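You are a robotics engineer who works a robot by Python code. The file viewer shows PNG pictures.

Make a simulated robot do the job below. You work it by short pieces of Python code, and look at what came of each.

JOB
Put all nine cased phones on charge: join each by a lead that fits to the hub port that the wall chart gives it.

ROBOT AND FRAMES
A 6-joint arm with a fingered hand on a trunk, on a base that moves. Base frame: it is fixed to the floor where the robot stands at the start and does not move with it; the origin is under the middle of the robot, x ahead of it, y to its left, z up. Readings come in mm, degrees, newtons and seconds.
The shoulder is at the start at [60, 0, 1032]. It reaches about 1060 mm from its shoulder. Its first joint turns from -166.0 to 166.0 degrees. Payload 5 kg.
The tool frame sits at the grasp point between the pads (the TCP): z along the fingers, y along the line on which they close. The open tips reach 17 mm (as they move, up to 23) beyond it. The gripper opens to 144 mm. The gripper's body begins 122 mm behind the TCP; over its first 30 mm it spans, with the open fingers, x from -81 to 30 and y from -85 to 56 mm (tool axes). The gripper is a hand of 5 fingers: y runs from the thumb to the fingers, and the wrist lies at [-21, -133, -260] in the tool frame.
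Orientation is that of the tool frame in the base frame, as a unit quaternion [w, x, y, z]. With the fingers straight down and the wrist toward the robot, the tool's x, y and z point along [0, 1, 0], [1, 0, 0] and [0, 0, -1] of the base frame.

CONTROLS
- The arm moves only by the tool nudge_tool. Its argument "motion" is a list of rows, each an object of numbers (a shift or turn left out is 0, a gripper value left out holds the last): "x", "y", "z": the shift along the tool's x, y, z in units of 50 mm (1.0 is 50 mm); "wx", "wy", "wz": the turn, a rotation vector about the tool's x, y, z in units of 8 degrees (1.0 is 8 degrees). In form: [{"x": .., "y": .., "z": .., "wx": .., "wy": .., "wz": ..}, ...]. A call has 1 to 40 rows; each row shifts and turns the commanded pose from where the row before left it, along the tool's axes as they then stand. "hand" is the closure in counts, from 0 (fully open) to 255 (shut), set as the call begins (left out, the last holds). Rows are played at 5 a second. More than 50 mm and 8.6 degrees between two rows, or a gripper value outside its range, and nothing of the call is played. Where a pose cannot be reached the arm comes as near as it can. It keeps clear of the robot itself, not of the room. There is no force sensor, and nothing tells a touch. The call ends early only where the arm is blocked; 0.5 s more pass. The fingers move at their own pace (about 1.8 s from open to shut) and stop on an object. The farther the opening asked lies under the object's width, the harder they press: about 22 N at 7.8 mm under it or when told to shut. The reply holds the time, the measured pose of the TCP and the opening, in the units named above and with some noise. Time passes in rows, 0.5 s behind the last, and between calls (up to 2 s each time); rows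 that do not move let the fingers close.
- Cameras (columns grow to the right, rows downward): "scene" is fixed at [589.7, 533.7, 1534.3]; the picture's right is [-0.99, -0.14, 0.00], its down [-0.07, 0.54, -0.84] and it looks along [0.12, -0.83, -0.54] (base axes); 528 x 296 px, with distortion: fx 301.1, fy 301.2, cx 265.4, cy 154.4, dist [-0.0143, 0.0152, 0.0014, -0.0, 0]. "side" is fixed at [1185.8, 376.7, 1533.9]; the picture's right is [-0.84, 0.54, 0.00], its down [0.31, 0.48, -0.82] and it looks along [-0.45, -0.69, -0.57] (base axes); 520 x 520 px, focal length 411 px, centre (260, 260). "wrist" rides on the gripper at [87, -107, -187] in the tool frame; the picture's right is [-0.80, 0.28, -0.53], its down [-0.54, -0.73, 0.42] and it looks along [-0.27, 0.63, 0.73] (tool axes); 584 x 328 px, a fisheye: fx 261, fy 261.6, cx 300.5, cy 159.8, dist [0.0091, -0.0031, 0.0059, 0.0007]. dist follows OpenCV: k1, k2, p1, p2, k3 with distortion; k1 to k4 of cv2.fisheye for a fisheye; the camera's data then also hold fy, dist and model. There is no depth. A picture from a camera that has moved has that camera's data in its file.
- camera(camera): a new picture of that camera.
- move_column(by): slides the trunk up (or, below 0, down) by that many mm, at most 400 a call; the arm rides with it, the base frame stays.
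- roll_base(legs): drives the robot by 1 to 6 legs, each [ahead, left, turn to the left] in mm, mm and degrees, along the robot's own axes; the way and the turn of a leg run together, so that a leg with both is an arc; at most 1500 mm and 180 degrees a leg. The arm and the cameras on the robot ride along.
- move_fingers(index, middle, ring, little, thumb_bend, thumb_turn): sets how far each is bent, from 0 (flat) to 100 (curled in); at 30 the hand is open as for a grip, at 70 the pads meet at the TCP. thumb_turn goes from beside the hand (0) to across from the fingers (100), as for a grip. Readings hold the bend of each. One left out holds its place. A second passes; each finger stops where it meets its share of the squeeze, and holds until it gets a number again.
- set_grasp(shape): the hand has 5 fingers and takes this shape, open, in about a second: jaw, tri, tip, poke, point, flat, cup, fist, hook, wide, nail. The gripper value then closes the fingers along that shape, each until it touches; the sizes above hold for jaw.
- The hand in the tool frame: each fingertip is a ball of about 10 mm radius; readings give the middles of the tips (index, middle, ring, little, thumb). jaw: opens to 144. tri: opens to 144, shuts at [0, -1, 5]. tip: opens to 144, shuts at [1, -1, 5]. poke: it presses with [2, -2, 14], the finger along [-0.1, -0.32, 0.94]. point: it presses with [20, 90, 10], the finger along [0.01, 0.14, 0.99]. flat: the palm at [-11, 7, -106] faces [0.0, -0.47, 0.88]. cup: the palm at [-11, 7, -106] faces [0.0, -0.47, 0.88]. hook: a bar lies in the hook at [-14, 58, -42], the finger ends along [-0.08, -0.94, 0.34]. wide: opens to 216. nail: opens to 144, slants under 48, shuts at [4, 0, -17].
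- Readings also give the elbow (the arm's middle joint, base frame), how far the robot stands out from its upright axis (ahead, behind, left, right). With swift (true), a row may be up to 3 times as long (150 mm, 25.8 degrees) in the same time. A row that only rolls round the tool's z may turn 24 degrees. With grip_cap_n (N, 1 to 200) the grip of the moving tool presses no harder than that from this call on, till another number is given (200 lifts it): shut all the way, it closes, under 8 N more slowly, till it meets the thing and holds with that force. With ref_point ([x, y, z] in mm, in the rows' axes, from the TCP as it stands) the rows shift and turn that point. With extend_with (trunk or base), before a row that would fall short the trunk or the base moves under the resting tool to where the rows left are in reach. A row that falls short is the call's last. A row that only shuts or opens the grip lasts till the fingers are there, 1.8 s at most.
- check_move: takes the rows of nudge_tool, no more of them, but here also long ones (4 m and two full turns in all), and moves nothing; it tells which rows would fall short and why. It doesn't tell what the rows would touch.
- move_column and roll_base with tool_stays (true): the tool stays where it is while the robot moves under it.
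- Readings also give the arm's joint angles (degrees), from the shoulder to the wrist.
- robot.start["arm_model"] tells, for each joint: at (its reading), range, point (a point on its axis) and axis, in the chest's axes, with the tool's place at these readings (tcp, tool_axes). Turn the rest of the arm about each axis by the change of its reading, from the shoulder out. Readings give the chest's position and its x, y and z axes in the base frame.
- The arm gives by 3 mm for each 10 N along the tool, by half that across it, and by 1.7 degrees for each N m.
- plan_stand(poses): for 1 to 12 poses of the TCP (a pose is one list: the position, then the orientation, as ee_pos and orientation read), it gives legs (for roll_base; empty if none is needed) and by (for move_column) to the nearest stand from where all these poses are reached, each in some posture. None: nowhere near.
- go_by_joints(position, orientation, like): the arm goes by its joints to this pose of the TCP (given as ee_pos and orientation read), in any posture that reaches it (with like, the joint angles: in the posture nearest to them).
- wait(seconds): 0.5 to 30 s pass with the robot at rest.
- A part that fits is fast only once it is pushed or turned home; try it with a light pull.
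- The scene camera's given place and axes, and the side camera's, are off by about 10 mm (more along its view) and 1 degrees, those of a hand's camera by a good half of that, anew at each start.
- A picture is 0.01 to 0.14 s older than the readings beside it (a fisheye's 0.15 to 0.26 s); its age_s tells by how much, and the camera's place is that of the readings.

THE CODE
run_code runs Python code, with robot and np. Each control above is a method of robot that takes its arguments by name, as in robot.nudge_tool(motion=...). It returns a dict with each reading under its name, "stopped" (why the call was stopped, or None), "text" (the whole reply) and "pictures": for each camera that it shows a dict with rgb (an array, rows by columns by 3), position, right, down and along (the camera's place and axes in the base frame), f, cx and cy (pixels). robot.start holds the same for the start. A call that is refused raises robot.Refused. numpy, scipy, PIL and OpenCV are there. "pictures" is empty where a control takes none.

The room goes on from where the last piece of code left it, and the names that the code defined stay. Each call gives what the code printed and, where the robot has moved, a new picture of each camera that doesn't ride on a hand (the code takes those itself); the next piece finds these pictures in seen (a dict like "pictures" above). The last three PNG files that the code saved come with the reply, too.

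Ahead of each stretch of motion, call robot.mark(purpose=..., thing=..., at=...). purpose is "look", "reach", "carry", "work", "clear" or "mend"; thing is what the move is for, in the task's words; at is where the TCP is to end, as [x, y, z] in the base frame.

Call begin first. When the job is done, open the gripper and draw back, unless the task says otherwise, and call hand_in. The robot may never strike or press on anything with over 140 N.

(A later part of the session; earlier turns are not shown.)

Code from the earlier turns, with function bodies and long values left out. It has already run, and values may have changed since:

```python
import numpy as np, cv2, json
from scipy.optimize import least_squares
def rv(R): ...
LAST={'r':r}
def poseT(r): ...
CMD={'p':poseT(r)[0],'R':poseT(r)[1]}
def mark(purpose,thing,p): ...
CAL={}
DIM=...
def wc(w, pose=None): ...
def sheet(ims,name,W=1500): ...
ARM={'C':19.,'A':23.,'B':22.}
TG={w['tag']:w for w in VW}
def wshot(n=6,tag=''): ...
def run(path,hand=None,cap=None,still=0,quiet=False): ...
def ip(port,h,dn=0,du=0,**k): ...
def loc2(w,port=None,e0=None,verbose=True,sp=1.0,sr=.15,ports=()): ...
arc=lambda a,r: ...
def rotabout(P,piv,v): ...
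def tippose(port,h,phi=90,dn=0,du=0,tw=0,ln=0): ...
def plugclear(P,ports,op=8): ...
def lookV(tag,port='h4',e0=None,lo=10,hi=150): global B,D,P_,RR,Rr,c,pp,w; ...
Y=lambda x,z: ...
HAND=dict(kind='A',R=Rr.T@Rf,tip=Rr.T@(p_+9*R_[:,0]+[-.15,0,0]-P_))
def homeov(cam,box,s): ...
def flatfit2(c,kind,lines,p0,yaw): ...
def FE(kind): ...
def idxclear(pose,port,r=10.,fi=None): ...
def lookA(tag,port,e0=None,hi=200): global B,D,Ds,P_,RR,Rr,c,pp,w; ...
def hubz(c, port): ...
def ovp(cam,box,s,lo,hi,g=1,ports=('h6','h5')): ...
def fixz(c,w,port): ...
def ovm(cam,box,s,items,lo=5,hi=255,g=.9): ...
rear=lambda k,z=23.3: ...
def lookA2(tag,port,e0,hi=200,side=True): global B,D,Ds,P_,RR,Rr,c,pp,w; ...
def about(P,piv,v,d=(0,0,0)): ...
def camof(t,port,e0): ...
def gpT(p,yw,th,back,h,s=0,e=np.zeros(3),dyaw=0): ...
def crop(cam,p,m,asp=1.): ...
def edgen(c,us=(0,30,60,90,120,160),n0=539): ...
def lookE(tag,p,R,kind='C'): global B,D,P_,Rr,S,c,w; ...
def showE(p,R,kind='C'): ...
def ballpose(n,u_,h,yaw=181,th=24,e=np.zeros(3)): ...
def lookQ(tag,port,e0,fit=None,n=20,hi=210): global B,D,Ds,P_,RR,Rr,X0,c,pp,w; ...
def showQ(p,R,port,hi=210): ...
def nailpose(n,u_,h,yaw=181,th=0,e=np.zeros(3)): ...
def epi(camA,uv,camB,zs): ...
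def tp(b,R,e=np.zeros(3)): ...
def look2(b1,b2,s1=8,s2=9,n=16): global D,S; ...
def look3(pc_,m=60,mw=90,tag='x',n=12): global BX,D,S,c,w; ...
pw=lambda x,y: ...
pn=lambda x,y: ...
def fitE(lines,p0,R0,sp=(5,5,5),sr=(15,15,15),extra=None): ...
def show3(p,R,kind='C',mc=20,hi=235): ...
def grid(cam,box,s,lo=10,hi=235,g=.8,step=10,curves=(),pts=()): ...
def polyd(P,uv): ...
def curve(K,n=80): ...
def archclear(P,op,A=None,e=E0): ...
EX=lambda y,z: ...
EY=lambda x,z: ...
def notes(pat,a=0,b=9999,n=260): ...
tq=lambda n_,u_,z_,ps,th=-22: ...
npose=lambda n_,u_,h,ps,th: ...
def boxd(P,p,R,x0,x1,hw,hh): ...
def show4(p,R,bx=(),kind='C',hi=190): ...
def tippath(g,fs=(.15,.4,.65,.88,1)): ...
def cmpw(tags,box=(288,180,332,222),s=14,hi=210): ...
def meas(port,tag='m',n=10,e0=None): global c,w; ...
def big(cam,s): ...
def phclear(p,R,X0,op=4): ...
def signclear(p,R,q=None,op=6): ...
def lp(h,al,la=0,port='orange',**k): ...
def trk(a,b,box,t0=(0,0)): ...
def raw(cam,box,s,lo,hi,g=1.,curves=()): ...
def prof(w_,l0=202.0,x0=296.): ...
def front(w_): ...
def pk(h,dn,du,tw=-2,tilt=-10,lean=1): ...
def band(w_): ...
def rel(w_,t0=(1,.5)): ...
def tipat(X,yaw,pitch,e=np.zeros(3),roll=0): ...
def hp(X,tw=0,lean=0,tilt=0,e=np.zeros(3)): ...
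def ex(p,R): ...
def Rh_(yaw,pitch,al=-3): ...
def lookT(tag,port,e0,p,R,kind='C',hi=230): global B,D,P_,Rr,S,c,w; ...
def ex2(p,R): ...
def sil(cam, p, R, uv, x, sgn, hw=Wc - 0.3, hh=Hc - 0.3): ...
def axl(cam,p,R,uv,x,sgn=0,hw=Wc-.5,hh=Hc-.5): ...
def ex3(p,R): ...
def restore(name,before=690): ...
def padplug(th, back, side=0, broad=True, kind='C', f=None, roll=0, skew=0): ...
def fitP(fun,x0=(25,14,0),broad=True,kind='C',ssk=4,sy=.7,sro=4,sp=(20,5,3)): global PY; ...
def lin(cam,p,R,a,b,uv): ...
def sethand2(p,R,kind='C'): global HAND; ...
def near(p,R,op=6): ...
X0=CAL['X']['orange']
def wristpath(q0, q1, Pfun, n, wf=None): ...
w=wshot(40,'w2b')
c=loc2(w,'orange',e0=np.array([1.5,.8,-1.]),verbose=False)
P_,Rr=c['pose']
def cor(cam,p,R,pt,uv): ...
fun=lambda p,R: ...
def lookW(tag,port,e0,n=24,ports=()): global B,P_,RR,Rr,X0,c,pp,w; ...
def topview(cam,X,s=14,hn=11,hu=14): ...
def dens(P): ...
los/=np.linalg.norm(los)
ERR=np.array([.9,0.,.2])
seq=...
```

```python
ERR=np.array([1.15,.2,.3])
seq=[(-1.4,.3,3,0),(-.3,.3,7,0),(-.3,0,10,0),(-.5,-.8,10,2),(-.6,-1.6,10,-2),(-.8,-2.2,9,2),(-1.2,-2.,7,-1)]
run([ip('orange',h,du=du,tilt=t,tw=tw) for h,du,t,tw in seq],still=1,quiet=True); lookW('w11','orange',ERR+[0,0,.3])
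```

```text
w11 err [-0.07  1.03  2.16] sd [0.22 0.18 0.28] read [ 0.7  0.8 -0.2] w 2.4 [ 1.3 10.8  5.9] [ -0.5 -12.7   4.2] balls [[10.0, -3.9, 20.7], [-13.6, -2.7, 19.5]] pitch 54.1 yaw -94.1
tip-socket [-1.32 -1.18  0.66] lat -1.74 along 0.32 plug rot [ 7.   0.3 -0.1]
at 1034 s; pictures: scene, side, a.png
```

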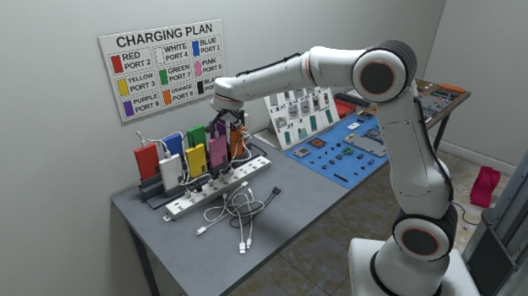

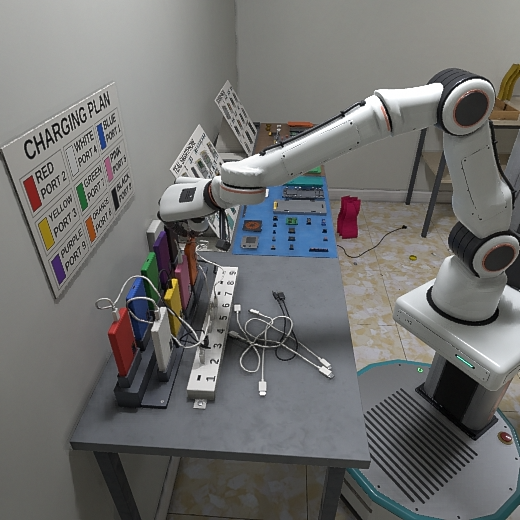

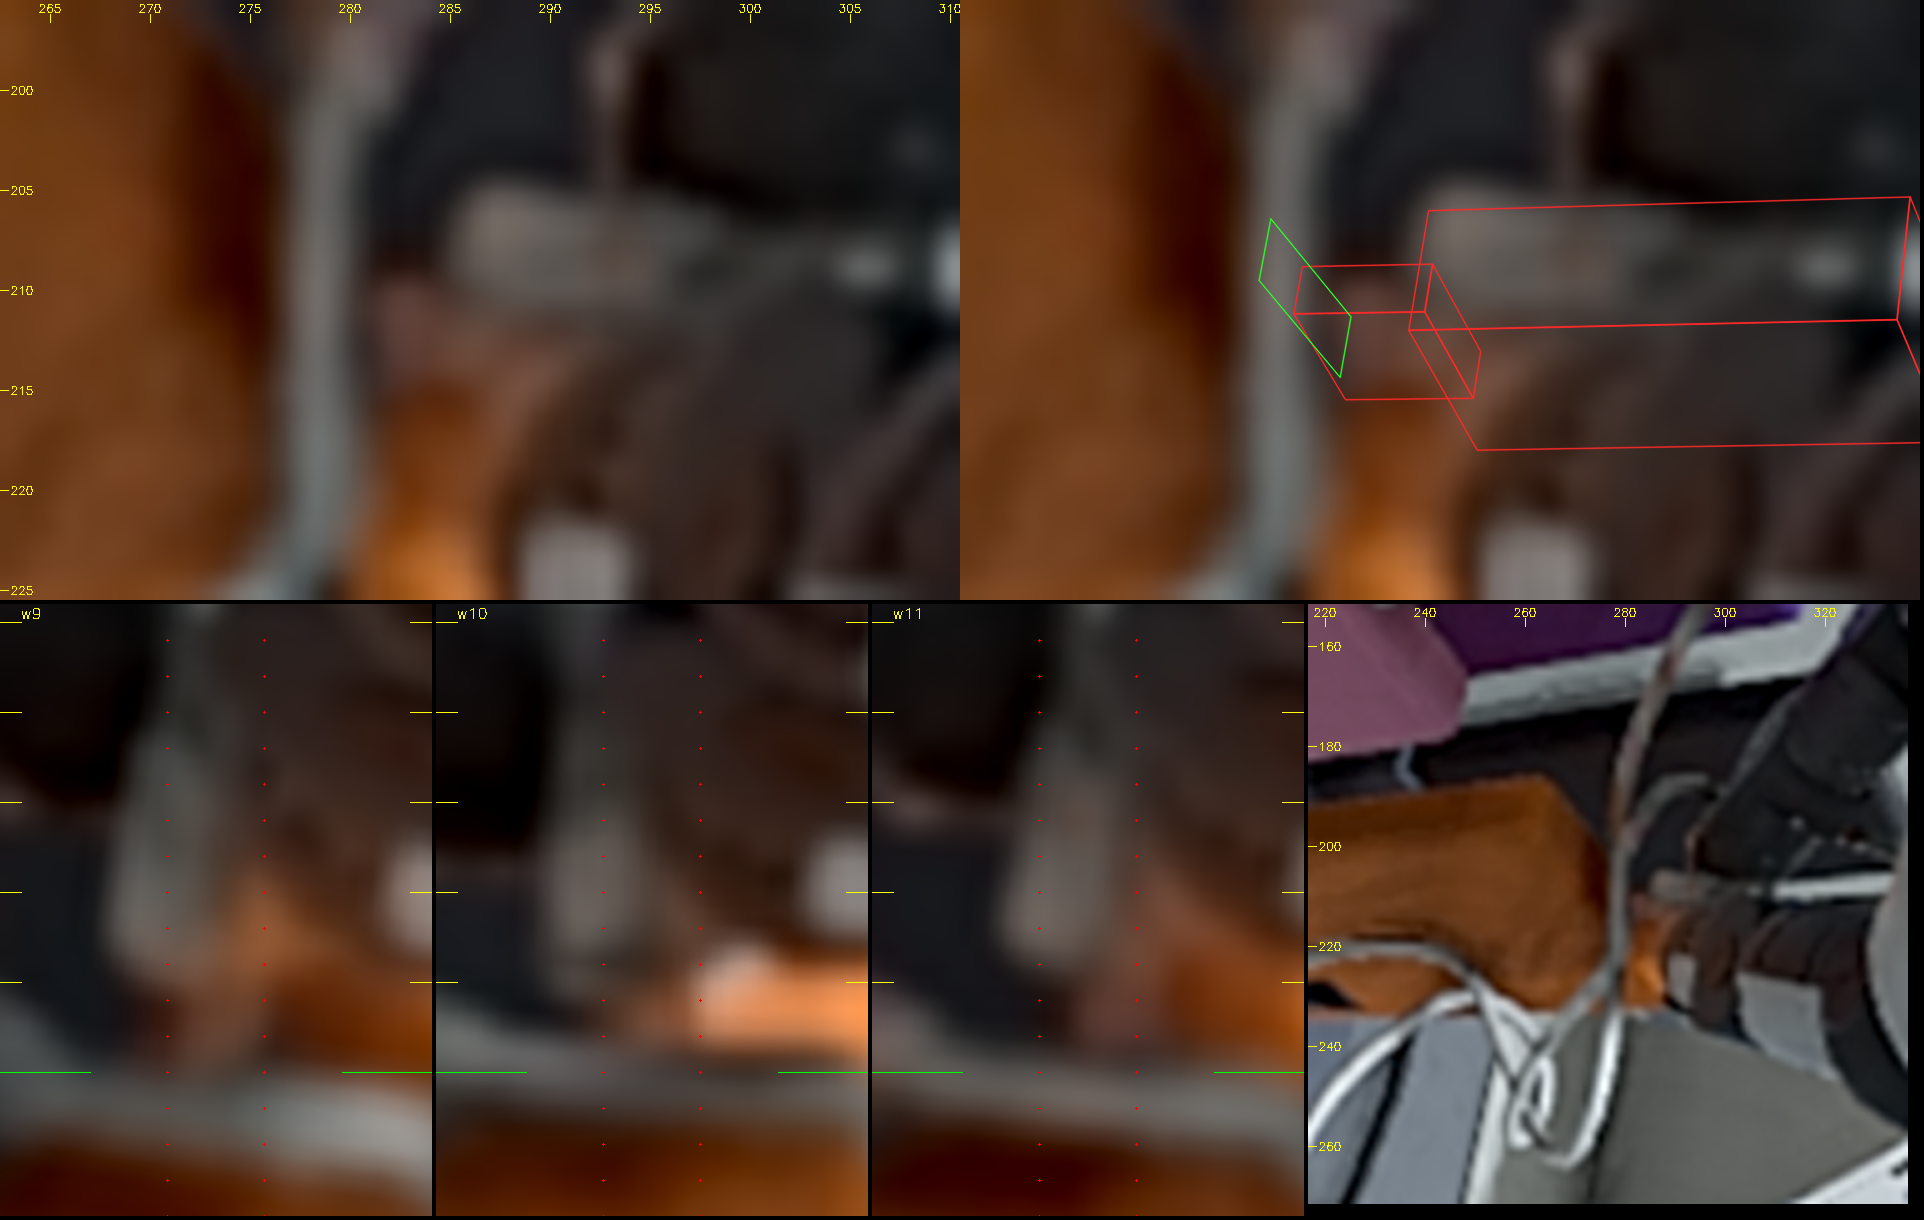

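```python
lookW('w12','orange',(0,1,2))
```

```text
w12 err [-0.24  1.11  2.4 ] sd [0.22 0.18 0.29] read [ 0.7  0.8 -0.2] w 2.4 [ 1.3 10.8  5.9] [ -0.5 -12.7   4.2] balls [[9.8, -3.8, 21.0], [-13.7, -2.7, 19.7]] pitch 54.1 yaw -94.1
tip-socket [-1.49 -1.12  0.9 ] lat -1.85 along 0.18 plug rot [ 6.9  0.3 -0.1]
at 1034 s; pictures: a.png
```

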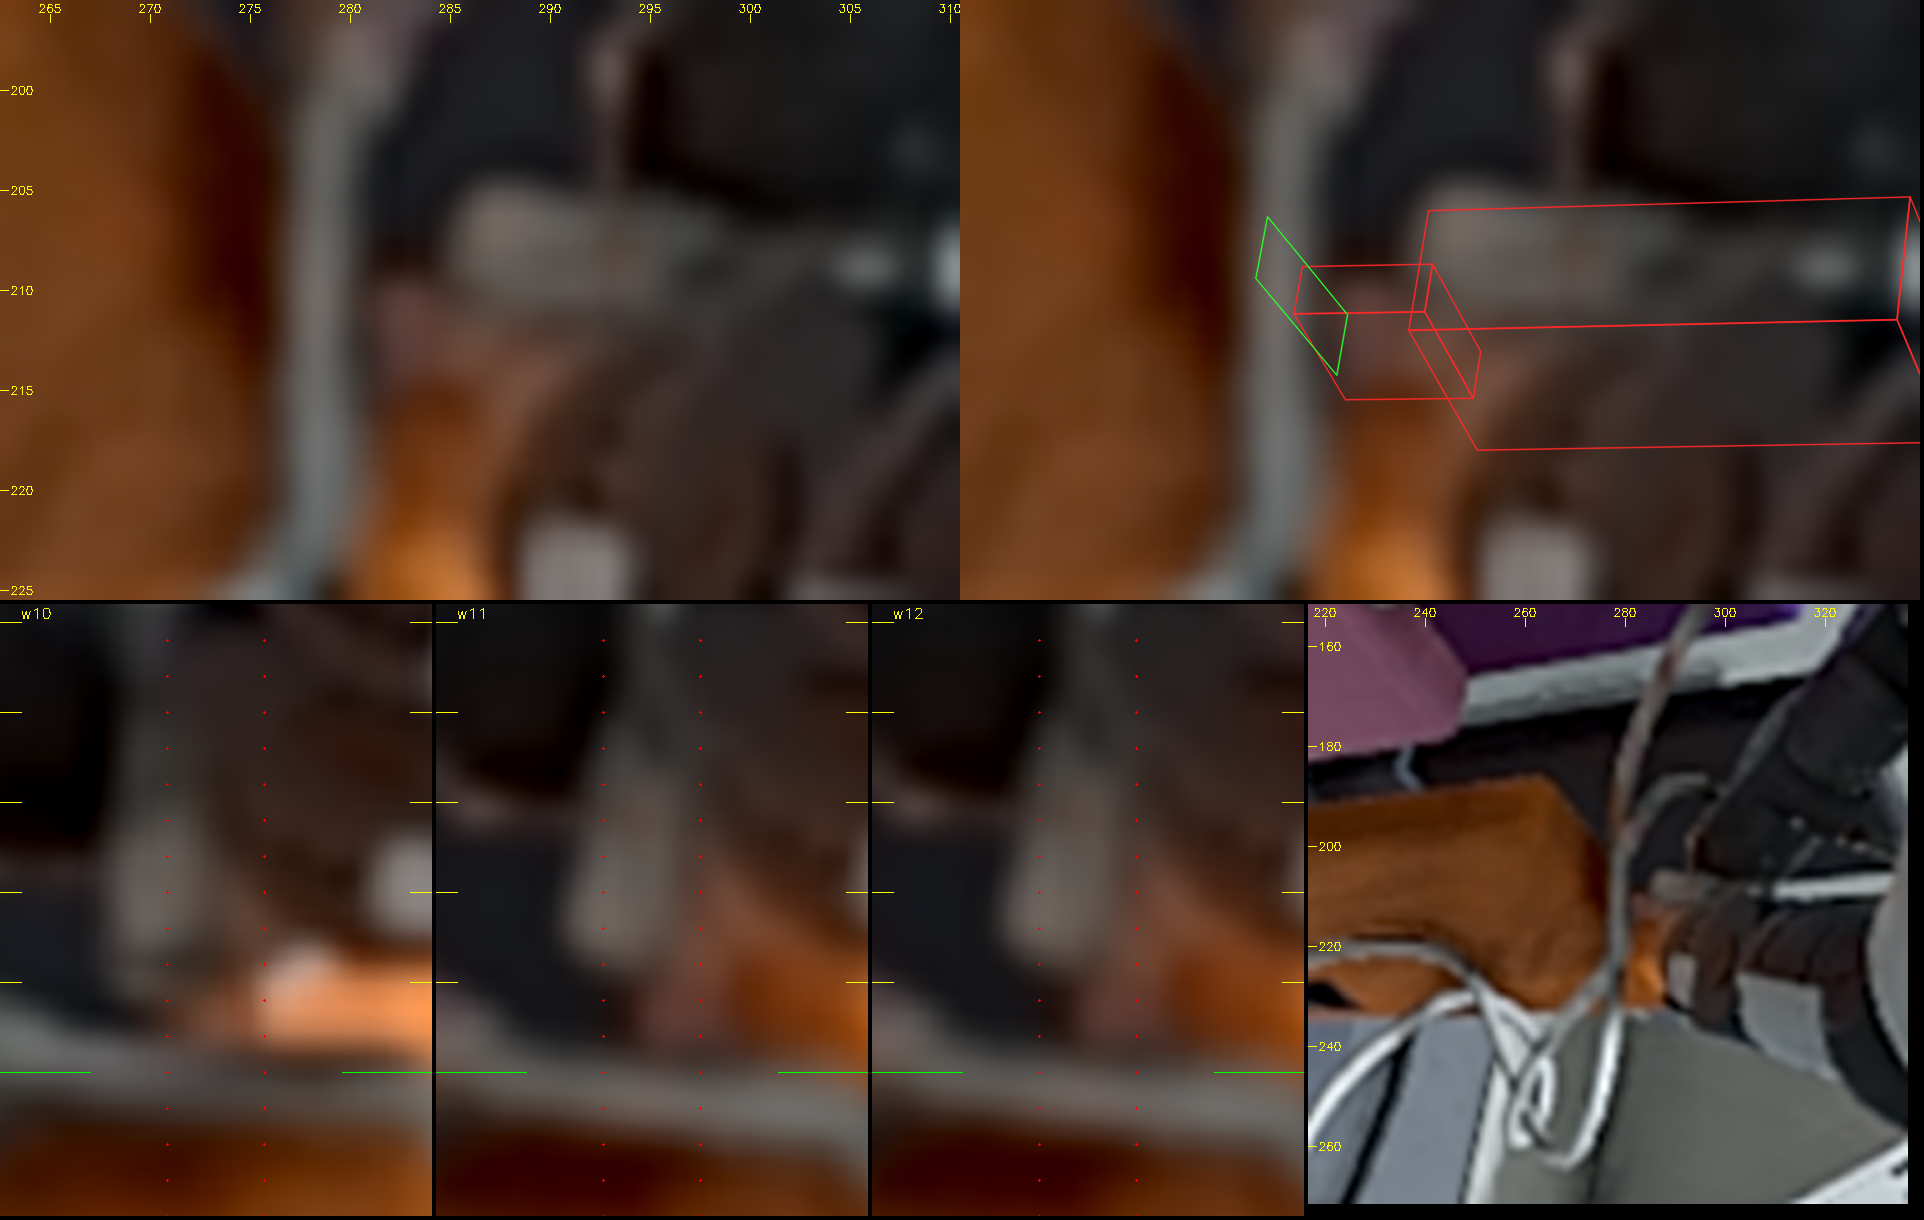

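```python
ERR=np.array([.85,.1,0.1])
mark('work','plug into the orange phone',ip('orange',-6)[0])
seq=[(1.,.2,-1.6,8),(3.,.2,-.6,11),(3.6,.2,.6,15),(3.4,.2,1.,17),(3.,.2,1.,17)]
path=[ip('orange',h,dn=dn,du=du,tilt=t) for h,dn,du,t in seq]; print(near(*path[-1]))
run(path,still=1,quiet=True); lookW('w13','orange',ERR)
for t in ['w4','w5','w6','w7','w8','w9','w10','w11','w12','w13']:
    ww=TG[t]; cc=loc2(ww,'orange',e0=np.array([.8,.3,.8]),verbose=False); pm,Rm=wc(ww)['pose']
    print(t,'read',(pm-ww['cmd'][0]).round(2),np.degrees(rv(Rm@ww['cmd'][1].T)).round(2),'loc',cc['err'].round(2),'tipcmd',(ww['cmd'][0]+ww['cmd'][1]@HAND['tip']-X0).round(1),'tip',(cc['pose'][0]+cc['pose'][1]@HAND['tip']-X0).round(2))
print(DIM,ARM)
```

```text
{'purple': (20.5, 3), 'orange': (9.6, 11), 'black': (23.6, 1)}
w13 err [1.14 0.16 0.8 ] sd [0.21 0.15 0.25] read [ 2.6  0.1 -1.8] w 2.4 [ 1.3 10.8  5.9] [ -0.5 -12.7   4.2] balls [[11.7, -5.0, 23.0], [-11.9, -3.9, 22.0]] pitch 63.7 yaw -94.9
tip-socket [0.34 0.94 3.68] lat 0.81 along -0.58 plug rot [16.7  0.4  0.6]
w4 read [ 0.26 -0.09 -0.7 ] [-0.46  0.34  0.37] loc [0.9  0.64 0.53] tipcmd [-0.7 -2.3  2.9] tip [ 0.08 -1.81  3.42]
w5 read [0.7  0.94 0.67] [-0.36 -0.06  0.39] loc [0.99 0.88 1.93] tipcmd [-0.5 -3.3 -1.3] tip [ 0.47 -2.51  0.6 ]
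w6 read [ 1.26  0.3  -1.51] [-0.29  0.04  0.45] loc [ 1.51 -0.12  0.5 ] tipcmd [-0.6 -1.9  3.2] tip [ 0.87 -2.27  3.63]
w7 read [ 1.35  0.39 -1.34] [-0.36  0.09  0.44] loc [ 0.79  0.03 -0.34] tipcmd [-0.2 -0.5  2.5] tip [ 0.5  -0.66  2.13]
w8 read [ 0.52  0.28 -0.32] [-0.45  0.02  0.43] loc [0.74 0.13 1.65] tipcmd [ 0.3 -0.7 -0.7] tip [ 0.95 -0.67  0.93]
w9 read [ 0.22 -0.66 -1.51] [-0.42  0.05  0.44] loc [ 1.13 -0.13  1.01] tipcmd [-0.8  1.1 -0.7] tip [0.31 0.81 0.3 ]
w10 read [1.05 0.76 0.95] [-0.25  0.12  0.65] loc [1.44 0.5  2.47] tipcmd [-0.9  0.  -3.6] tip [ 0.6   0.36 -1.11]
w11 read [1.11 1.2  0.28] [-0.28  0.22  0.11] loc [-0.1   1.05  2.18] tipcmd [-1.1 -2.2 -1.5] tip [-1.35 -1.17  0.68]
w12 read [1.11 1.2  0.28] [-0.28  0.22  0.11] loc [-0.09  1.04  2.19] tipcmd [-1.1 -2.2 -1.5] tip [-1.34 -1.17  0.69]
w13 read [ 1.43  0.71 -1.93] [-0.32  0.35  0.51] loc [1.14 0.16 0.81] tipcmd [-0.6  0.9  2.9] tip [0.34 0.94 3.69]
{'A': {'L': 23.3, 'W': 15.6, 'H': 7.8, 'l': 9.0, 'w': 12.0, 'h': 4.5, 'rl': 8.0, 'rd': 5.0}, 'C': {'L': 23.2, 'W': 11.6, 'H': 6.5, 'l': 6.5, 'w': 8.3, 'h': 2.6, 'rl': 8.0, 'rd': 4.5}, 'B': {'L': 23.2, 'W': 8.2, 'H': 8.1, 'l': 9.5, 'w': 5.3, 'h': 5.3, 'rl': 8.0, 'rd': 4.5}} {'C': 16.0, 'A': 23.0, 'B': 23.0}
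at 1035 s; pictures: scene, side, a.png
```

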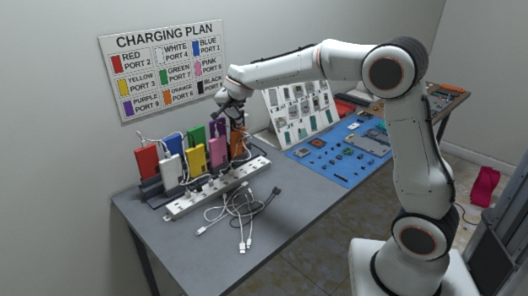

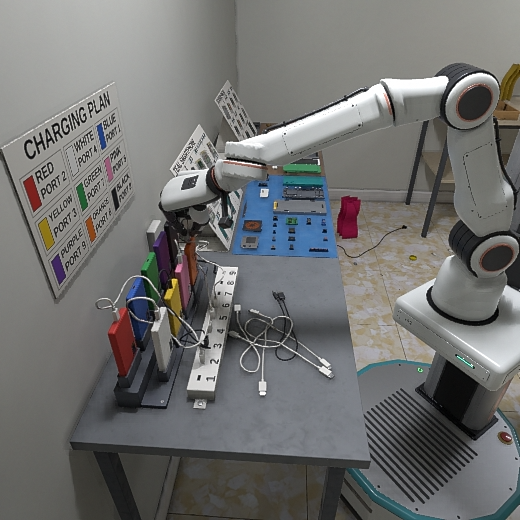

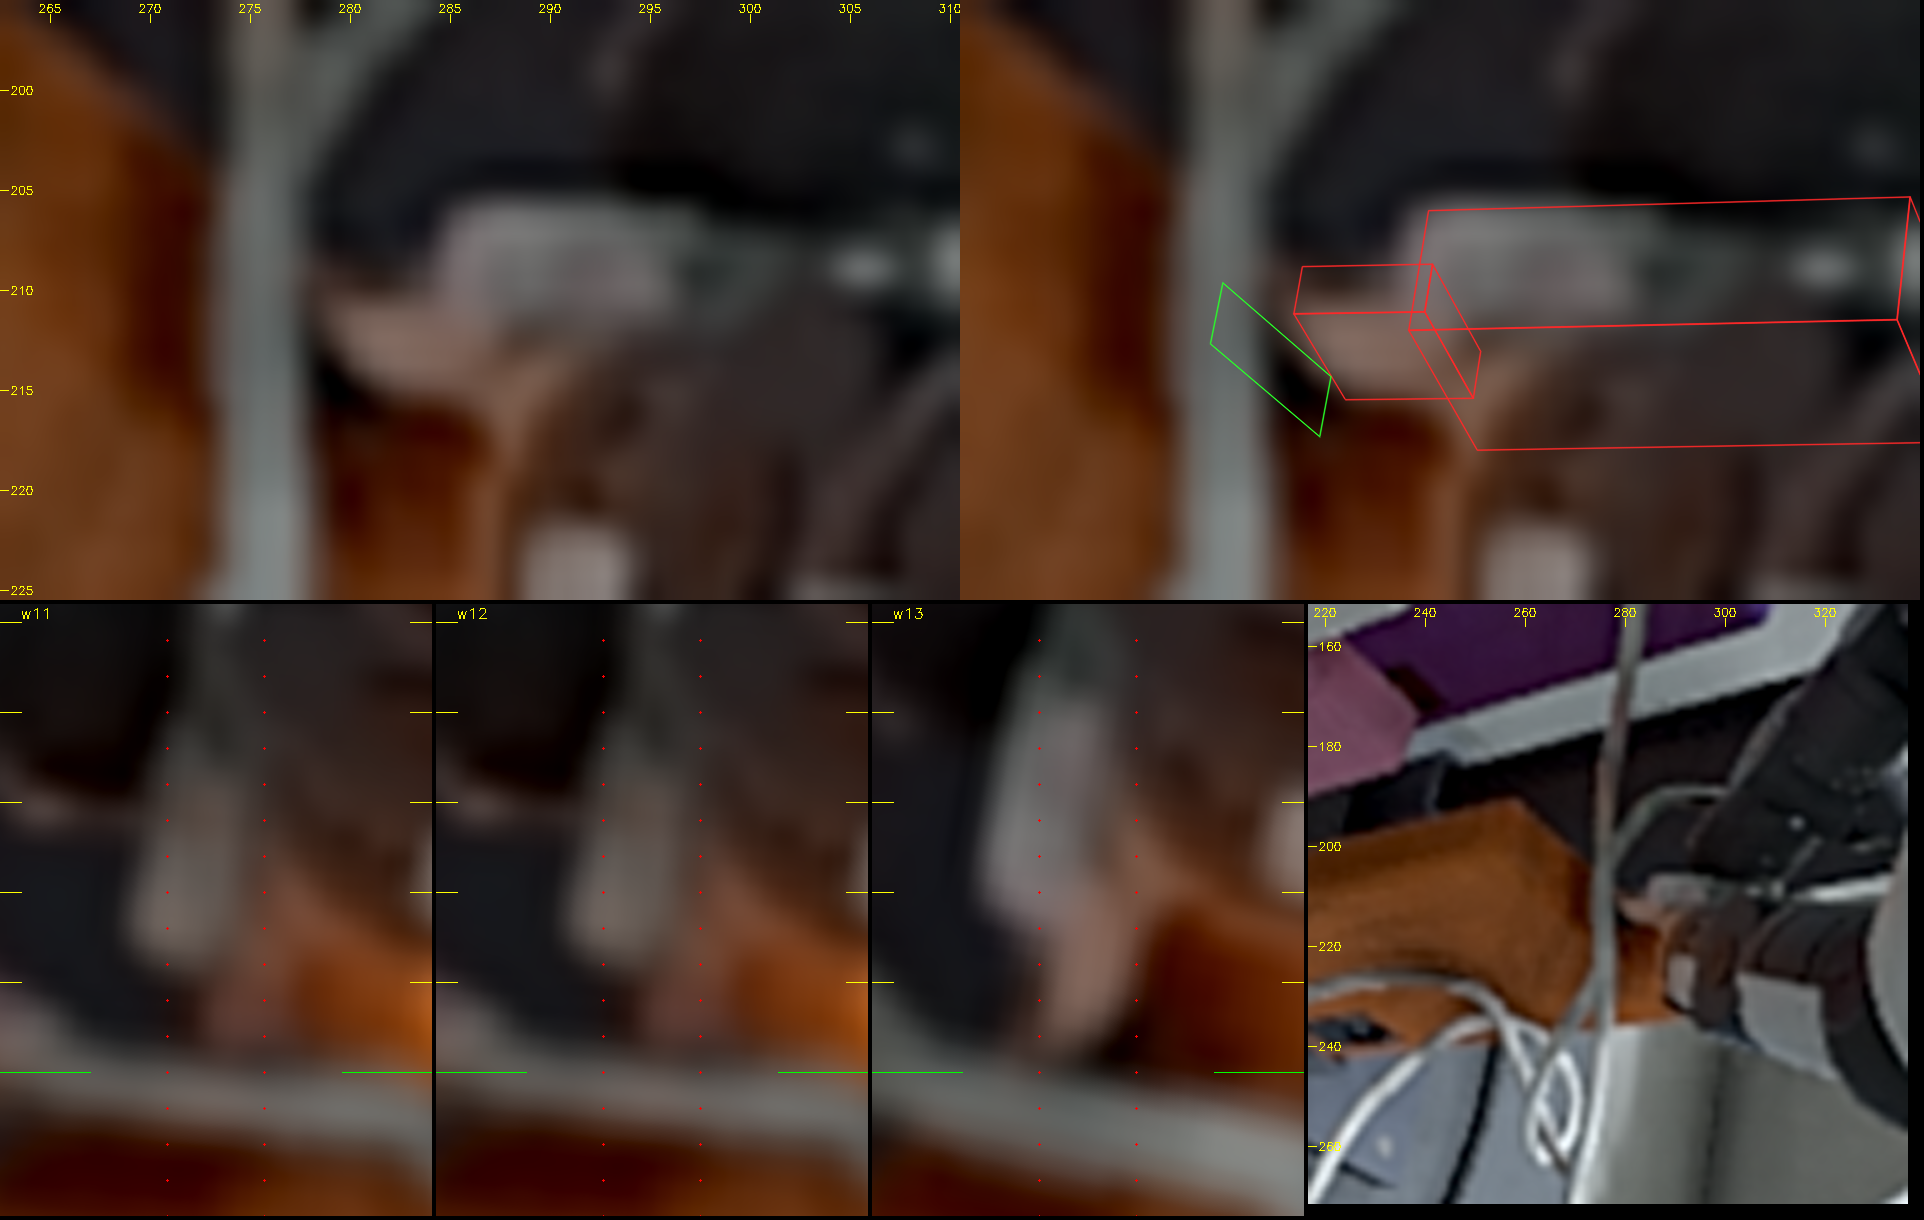

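```python
def shf(a,b,box):
    x0,y0,x1,y1=box; g=lambda w:cv2.GaussianBlur(w['avg'].astype(np.float32).mean(2),(0,0),.6)
    A,Bm=g(a),g(b); yy,xx=np.mgrid[y0:y1,x0:x1].astype(float); from scipy.ndimage import map_coordinates as mc
    T=A[y0:y1,x0:x1].ravel()
    def r(v):
        I=mc(Bm,[yy+v[1],xx+v[0]],order=3).ravel(); M=np.c_[I,np.ones_like(I)]; return M@np.linalg.lstsq(M,T,rcond=None)[0]-T
    return least_squares(r,[.01,.01],diff_step=None,x_scale=1.).x
def probe(port,poses,box,ref,thr=.55,n=14,tag='p'):
    global w,c
    c0=loc2(ref,port,e0=ERR,verbose=False); e0=c0['err']; out=[]
    for i,g in enumerate(poses):
        run([g],quiet=True); w=wshot(n,'%s%d'%(tag,i)); c=loc2(w,port,e0=e0,verbose=False); s=shf(ref,w,box); de=c['err']-e0; P,R=c['pose']; o=P+R@HAND['tip']-CAL['X'][port]
        print(i,'tip',o.round(2),'derr',de.round(2),'plug px',s.round(2),'read',(poseT(LAST['r'])[0]-CMD['p']).round(1)); out.append((o,de,s))
        if de[2]+np.hypot(*s)>thr: break
    return out
ERR=np.array([1.14,.16,.8]); PB=(282,203,297,212)
print(shf(TG['w13'],TG['w12'],PB))
o=probe('orange',[ip('orange',h,dn=.1,du=.9,tilt=17) for h in(3.,2.3,1.6,.9,.2,-.5)],PB,TG['w13'],thr=.7)
lookW('w14','orange',ERR)
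```

```text
[ 0.64 -0.52]
0 tip [0.24 0.74 3.38] derr [ 0.28 -0.01  0.45] plug px [-0.02 -0.05] read [-0.   0.5 -1.5]
1 tip [0.04 0.9  2.1 ] derr [ 0.08  0.13 -0.13] plug px [ 0.2  -0.06] read [-0.   0.6 -0.8]
2 tip [0.07 0.93 2.13] derr [0.09 0.17 0.6 ] plug px [ 0.15 -0.06] read [ 1.5  1.  -2.1]
w14 err [1.27 0.32 1.4 ] sd [0.21 0.15 0.27] read [ 1.5  1.  -2.1] w 2.4 [ 1.3 10.8  5.9] [ -0.5 -12.7   4.2] balls [[11.5, -5.0, 21.5], [-12.1, -3.9, 20.5]] pitch 63.7 yaw -94.9
tip-socket [0.08 0.92 2.18] lat 0.59 along -0.71 plug rot [16.7  0.4  0.5]
at 1036 s; pictures: scene, side, a.png
```

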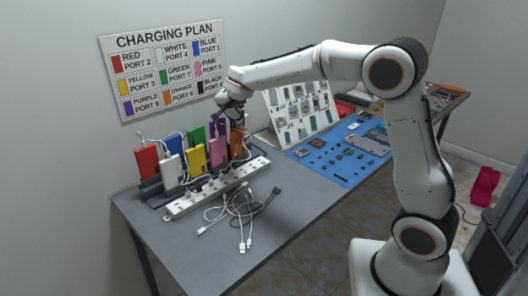

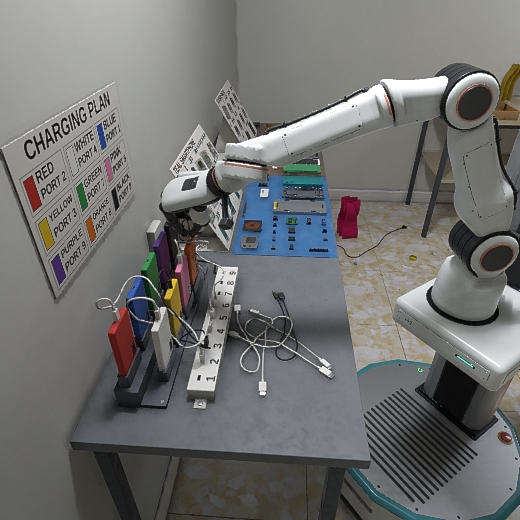

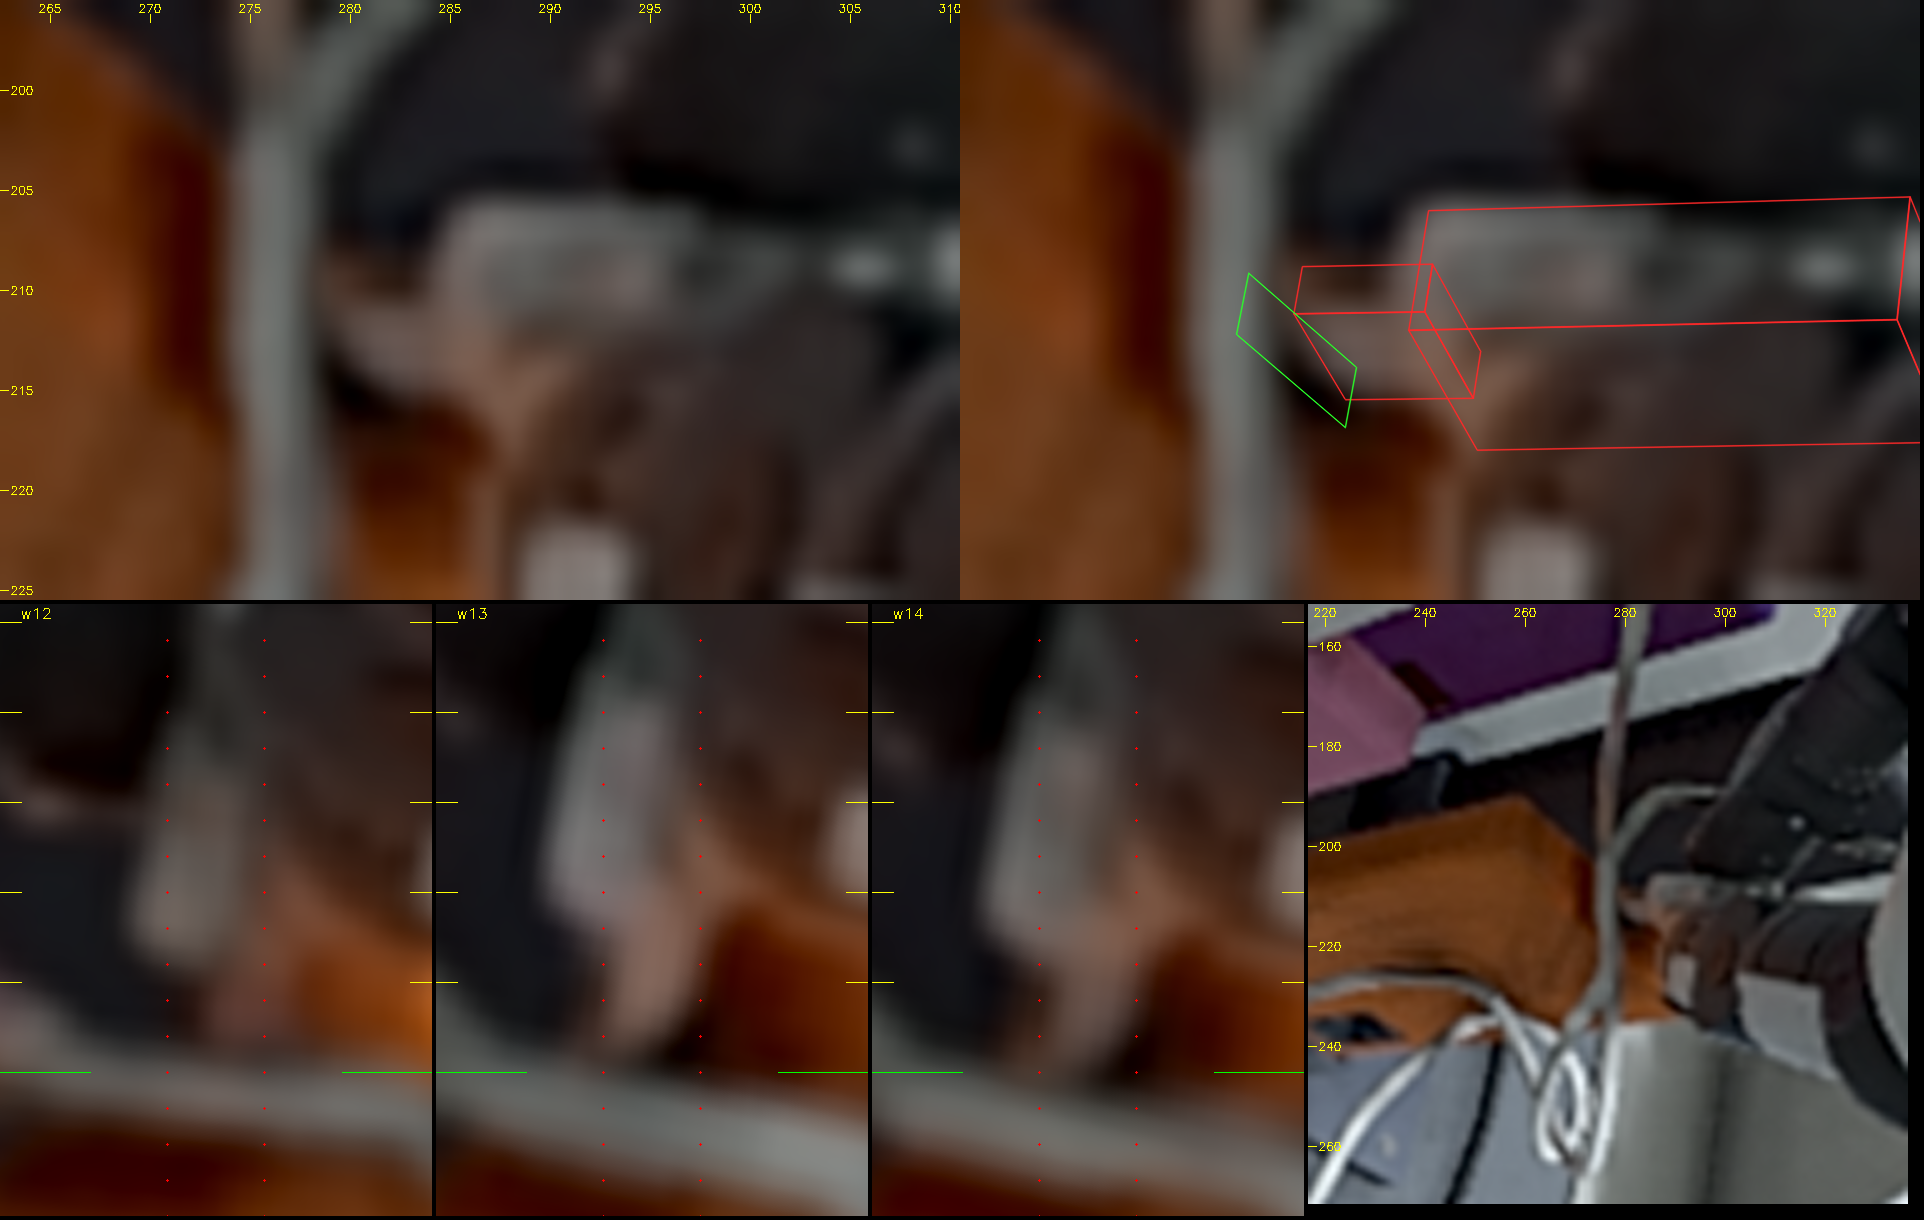

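```python
def probe(port,poses,box,ref,thr=.4,n=16,tag='p',wbox=None):
    global w,c
    c0=loc2(ref,port,e0=ERR,verbose=False); e0=c0['err']; out=[]
    for i,g in enumerate(poses):
        run([g],quiet=True); w=wshot(n,'%s%d'%(tag,i)); c=loc2(w,port,e0=e0,verbose=False); s=shf(ref,w,box); de=c['err']-e0; P,R=c['pose']; o=P+R@HAND['tip']-CAL['X'][port]
        print(i,'tip',o.round(2),'derr',de.round(2),'plug px',s.round(2),'read',(poseT(LAST['r'])[0]-CMD['p']).round(1),'' if wbox is None else shf(ref,w,wbox).round(2)); out.append((o,de,s))
        if np.hypot(*s)>thr: break
    return out
o=probe('orange',[ip('orange',h,dn=.1,du=.9,tilt=17) for h in(1.,.4,-.2,-.8,-1.4)],PB,TG['w14'],thr=.4,wbox=(250,186,271,204),tag='q')
lookW('w15','orange',ERR)
sheet([grid(wc(TG[t]),(272,202,296,222),20,10,150,.9,step=5) for t in ['w13','w14']+['q%d'%i for i in range(len(o))]],'b.png',1960)
```

```text
0 tip [-0.2   1.09  1.21] derr [-0.25  0.18 -0.37] plug px [ 0.31 -0.02] read [ 1.5  1.2 -1.5] [ 1.13 -0.4 ]
1 tip [0.18 0.65 0.07] derr [ 0.13 -0.26 -0.9 ] plug px [0.36 0.08] read [ 0.6  1.1 -0.4] [ 1.23 -0.62]
2 tip [-0.06  0.71  0.12] derr [-0.1  -0.18 -0.26] plug px [ 0.35 -0.02] read [0.6 1.2 0.2] [ 1.86 -0.68]
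3 tip [-0.11  0.78  0.1 ] derr [-0.17 -0.12  0.32] plug px [ 0.33 -0.02] read [0.4 1.1 0.6] [ 1.77 -0.72]
4 tip [-0.29  0.73 -0.12] derr [-0.36 -0.17  0.71] plug px [ 0.68 -0.02] read [0.3 1.2 1.2] [ 1.69 -0.9 ]
w15 err [0.93 0.14 2.07] sd [0.21 0.15 0.26] read [0.3 1.2 1.2] w 2.4 [ 1.3 10.8  5.9] [ -0.5 -12.7   4.2] balls [[11.1, -5.2, 19.2], [-12.5, -4.1, 18.2]] pitch 63.7 yaw -94.8
tip-socket [-0.28  0.72 -0.15] lat 0.18 along -0.75 plug rot [16.6  0.4  0.6]
at 1038 s; pictures: scene, side, a.png, b.png
```

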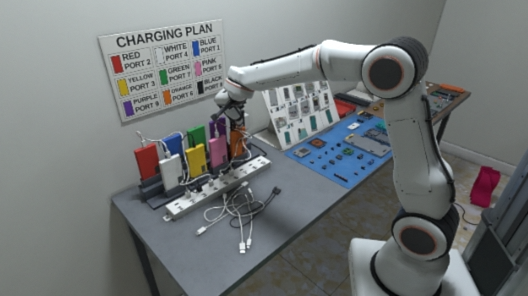

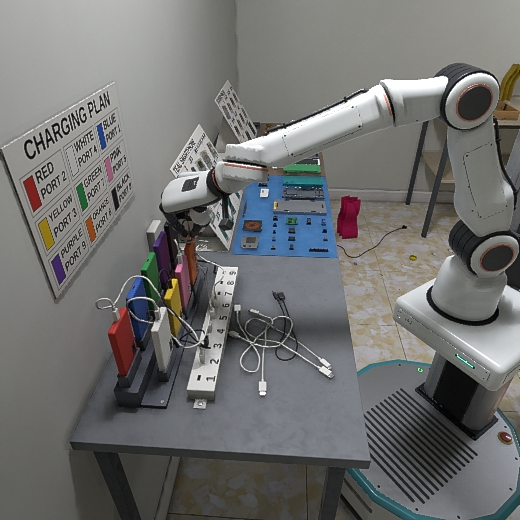

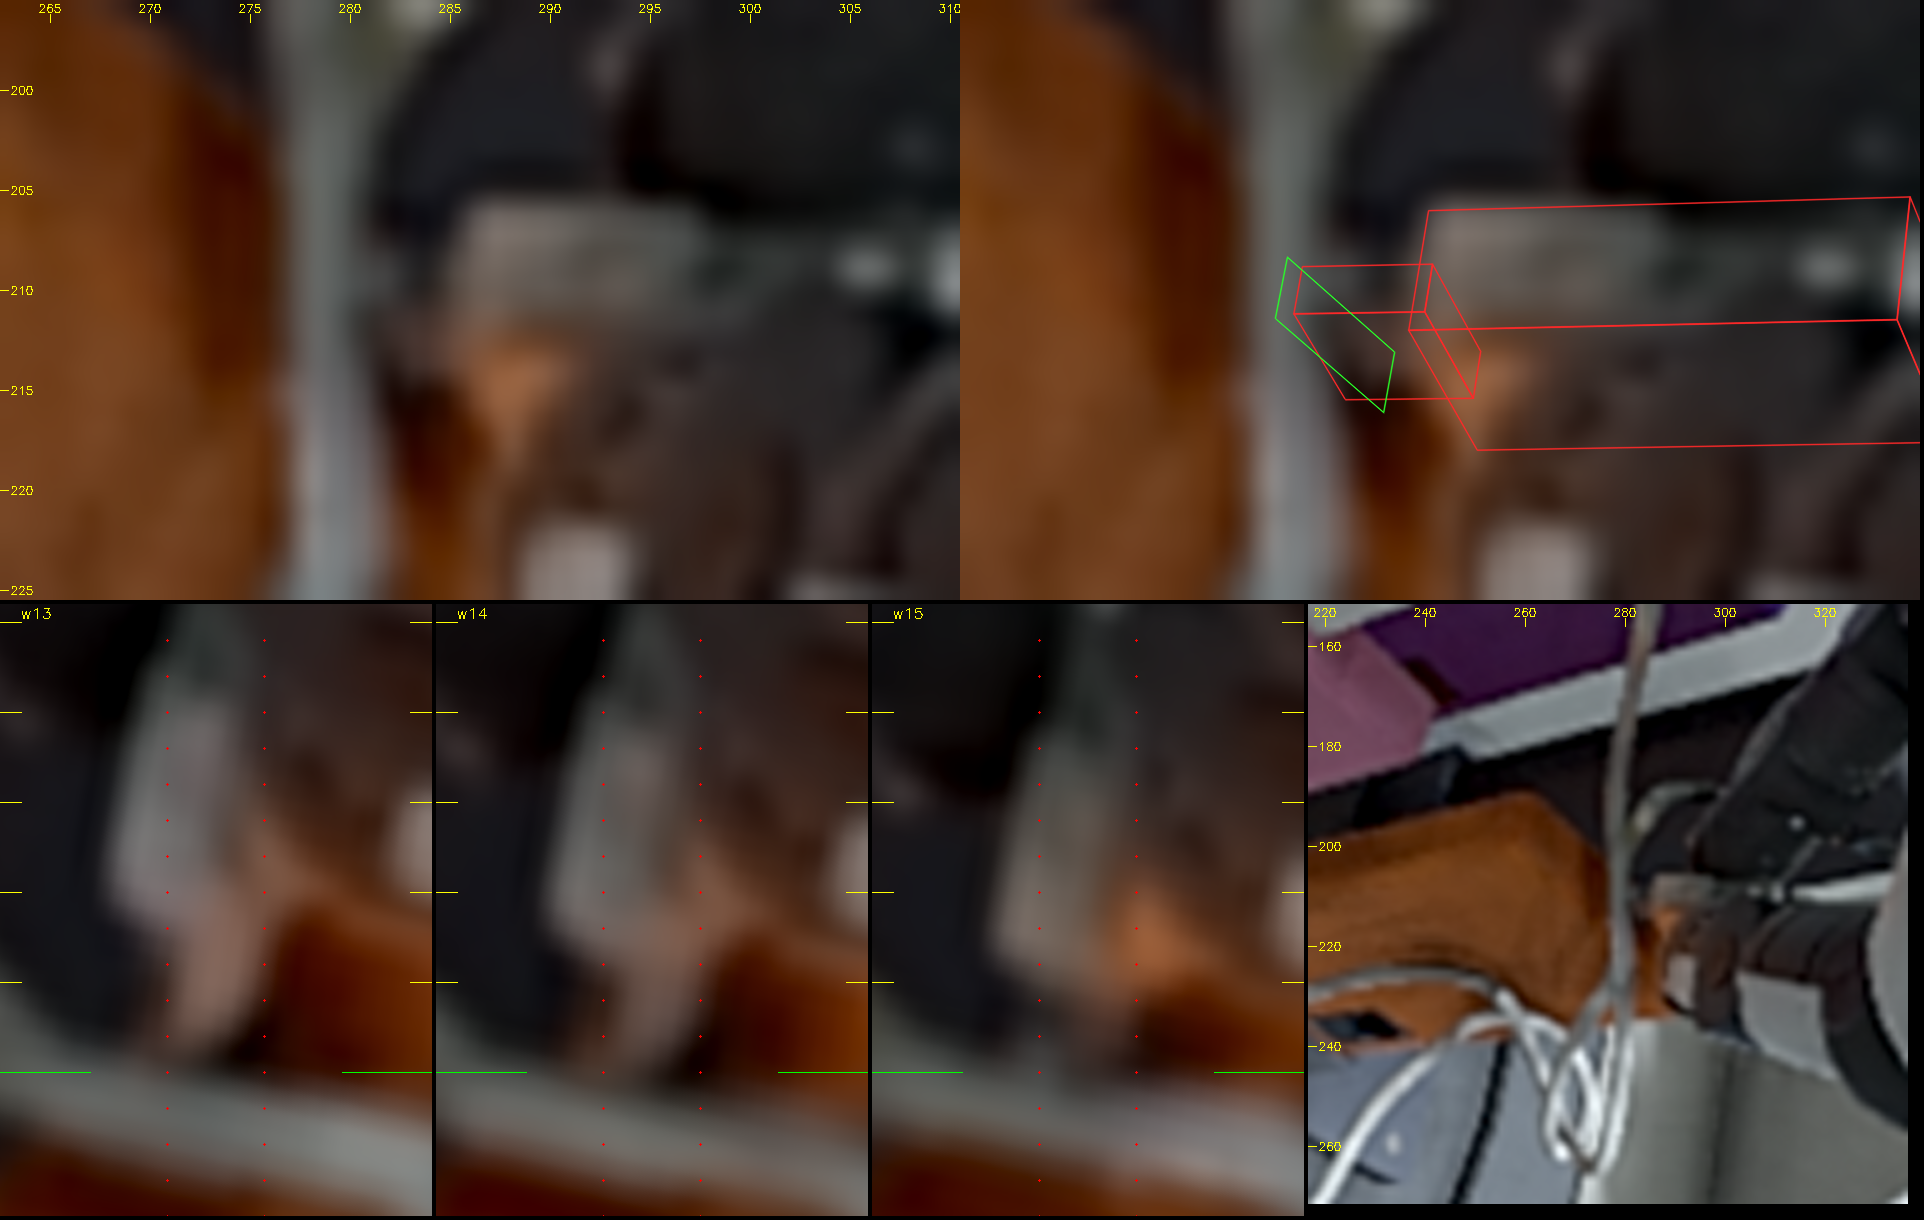

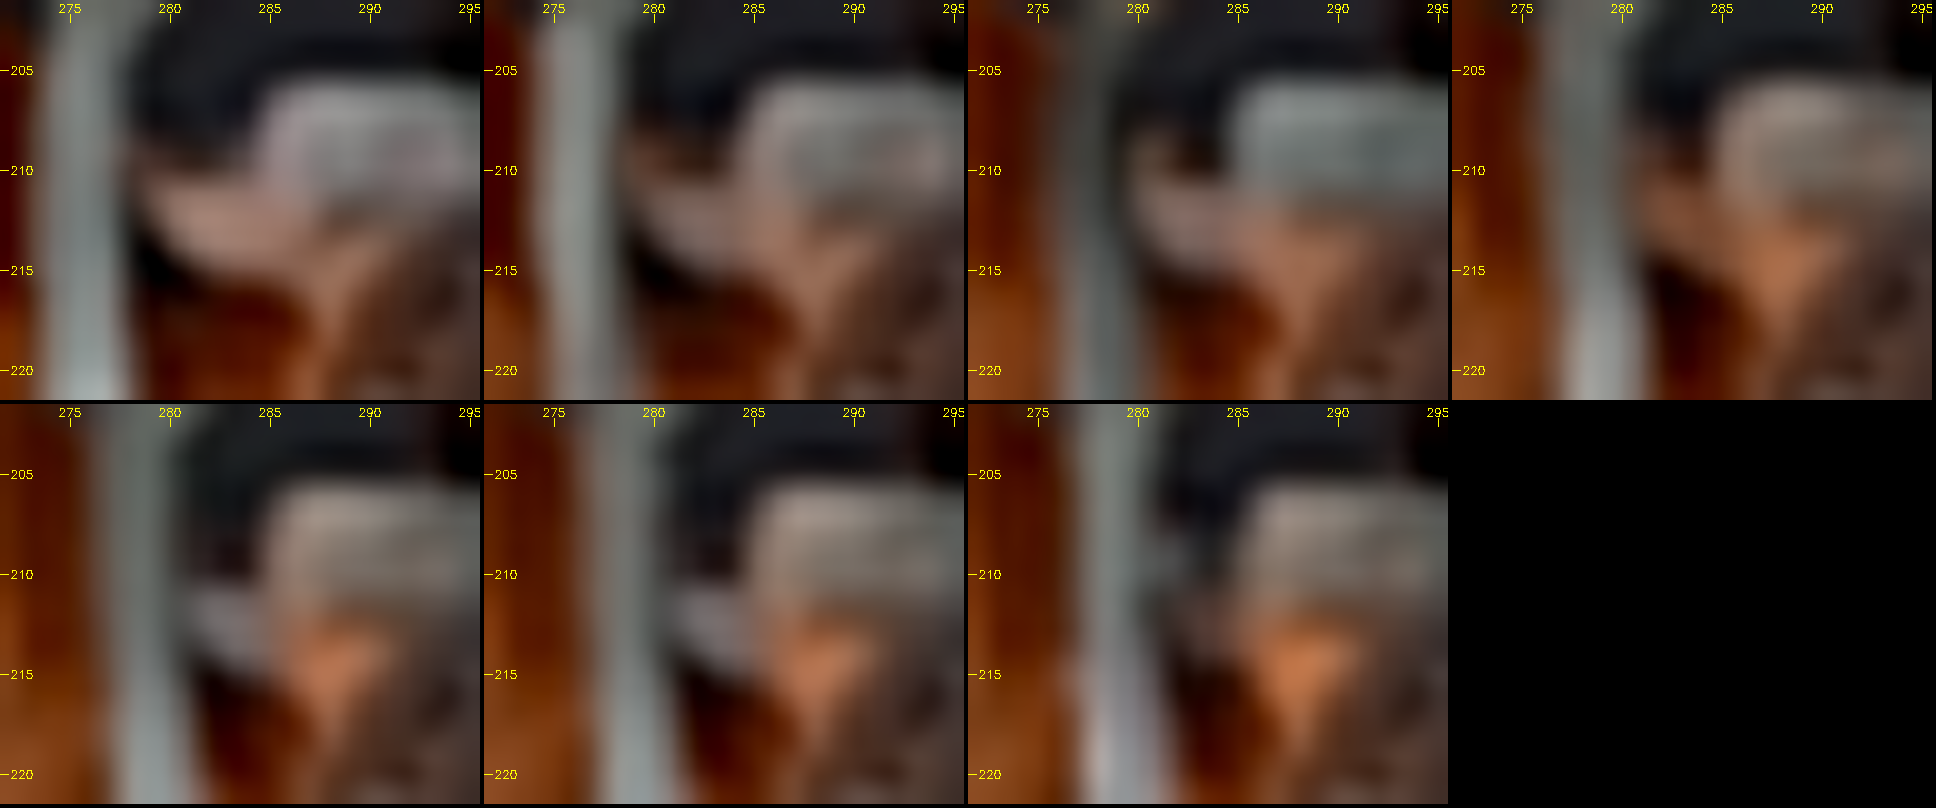

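```python
seq=[(.5,.9,17),(.6,0,17),(.5,-.8,17),(.4,-1.4,17),(-.4,-1.4,16),(-1.2,-1.2,14.5),(-2.,-1.,13)]
o=probe('orange',[ip('orange',h,dn=0,du=du,tilt=t) for h,du,t in seq],PB,TG['w14'],thr=1.1,wbox=(250,186,271,204),tag='r')
lookW('w16','orange',ERR)
print([ (t,shf(TG['w14'],TG[t],PB).round(2)) for t in('w5','w7','w8','w9','w10','w11')])
sheet([grid(wc(TG[t]),(272,202,296,222),20,10,150,.9,step=5) for t in ['r%d'%i for i in range(len(o))]+['w10']],'b.png',1960)
```

```text
0 tip [-0.21  0.67  0.6 ] derr [-0.17 -0.24 -0.48] plug px [ 0.3  -0.01] read [ 0.5  0.9 -0.2] [ 1.03 -0.69]
1 tip [-1.04  0.16  0.31] derr [-1.03  0.15 -0.87] plug px [ 0.14 -0.12] read [ 0.7 -1.5 -2.2] [ 1.02 -1.84]
2 tip [-0.52 -0.3   0.2 ] derr [-0.51  0.47 -0.89] plug px [ 0.13 -0.07] read [ 1.  -0.5 -0.8] [ 0.63 -1.67]
3 tip [-0.76 -0.99  0.13] derr [-0.76  0.36 -0.86] plug px [ 0.08 -0.37] read [ 1.   0.1 -0.7] [ 0.38 -2.34]
4 tip [-0.53 -1.37  0.43] derr [-0.59 -0.16  0.23] plug px [ 0.3  -0.38] read [ 1.2 -0.5 -0. ] [ 0.32 -2.41]
5 tip [-0.22 -1.75  0.22] derr [-0.21 -0.64  0.83] plug px [ 0.18 -0.37] read [ 0.8  0.8 -0.5] [ 0.74 -2.93]
6 tip [-0.3  -0.82  0.56] derr [-0.32 -0.08  1.95] plug px [ 0.64 -0.19] read [ 0.6 -0.3  1.7] [ 1.44 -2.62]
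w16 err [0.97 0.23 3.34] sd [0.21 0.15 0.28] read [ 0.6 -0.3  1.7] w 2.4 [ 1.3 10.8  5.9] [ -0.8 -12.1   3.8] balls [[11.1, -5.6, 20.2], [-12.0, -4.7, 19.7]] pitch 60.3 yaw -94.5
tip-socket [-0.28 -0.83  0.55] lat -0.69 along 0.54 plug rot [13.2  0.3  0.4]
[('w5', array([ 0.31, -0.52])), ('w7', array([-0.28,  0.22])), ('w8', array([-0.05,  0.61])), ('w9', array([0.55, 0.11])), ('w10', array([2.73, 0.73])), ('w11', array([ 0.58, -0.47]))]
at 1042 s; pictures: scene, side, a.png, b.png
```

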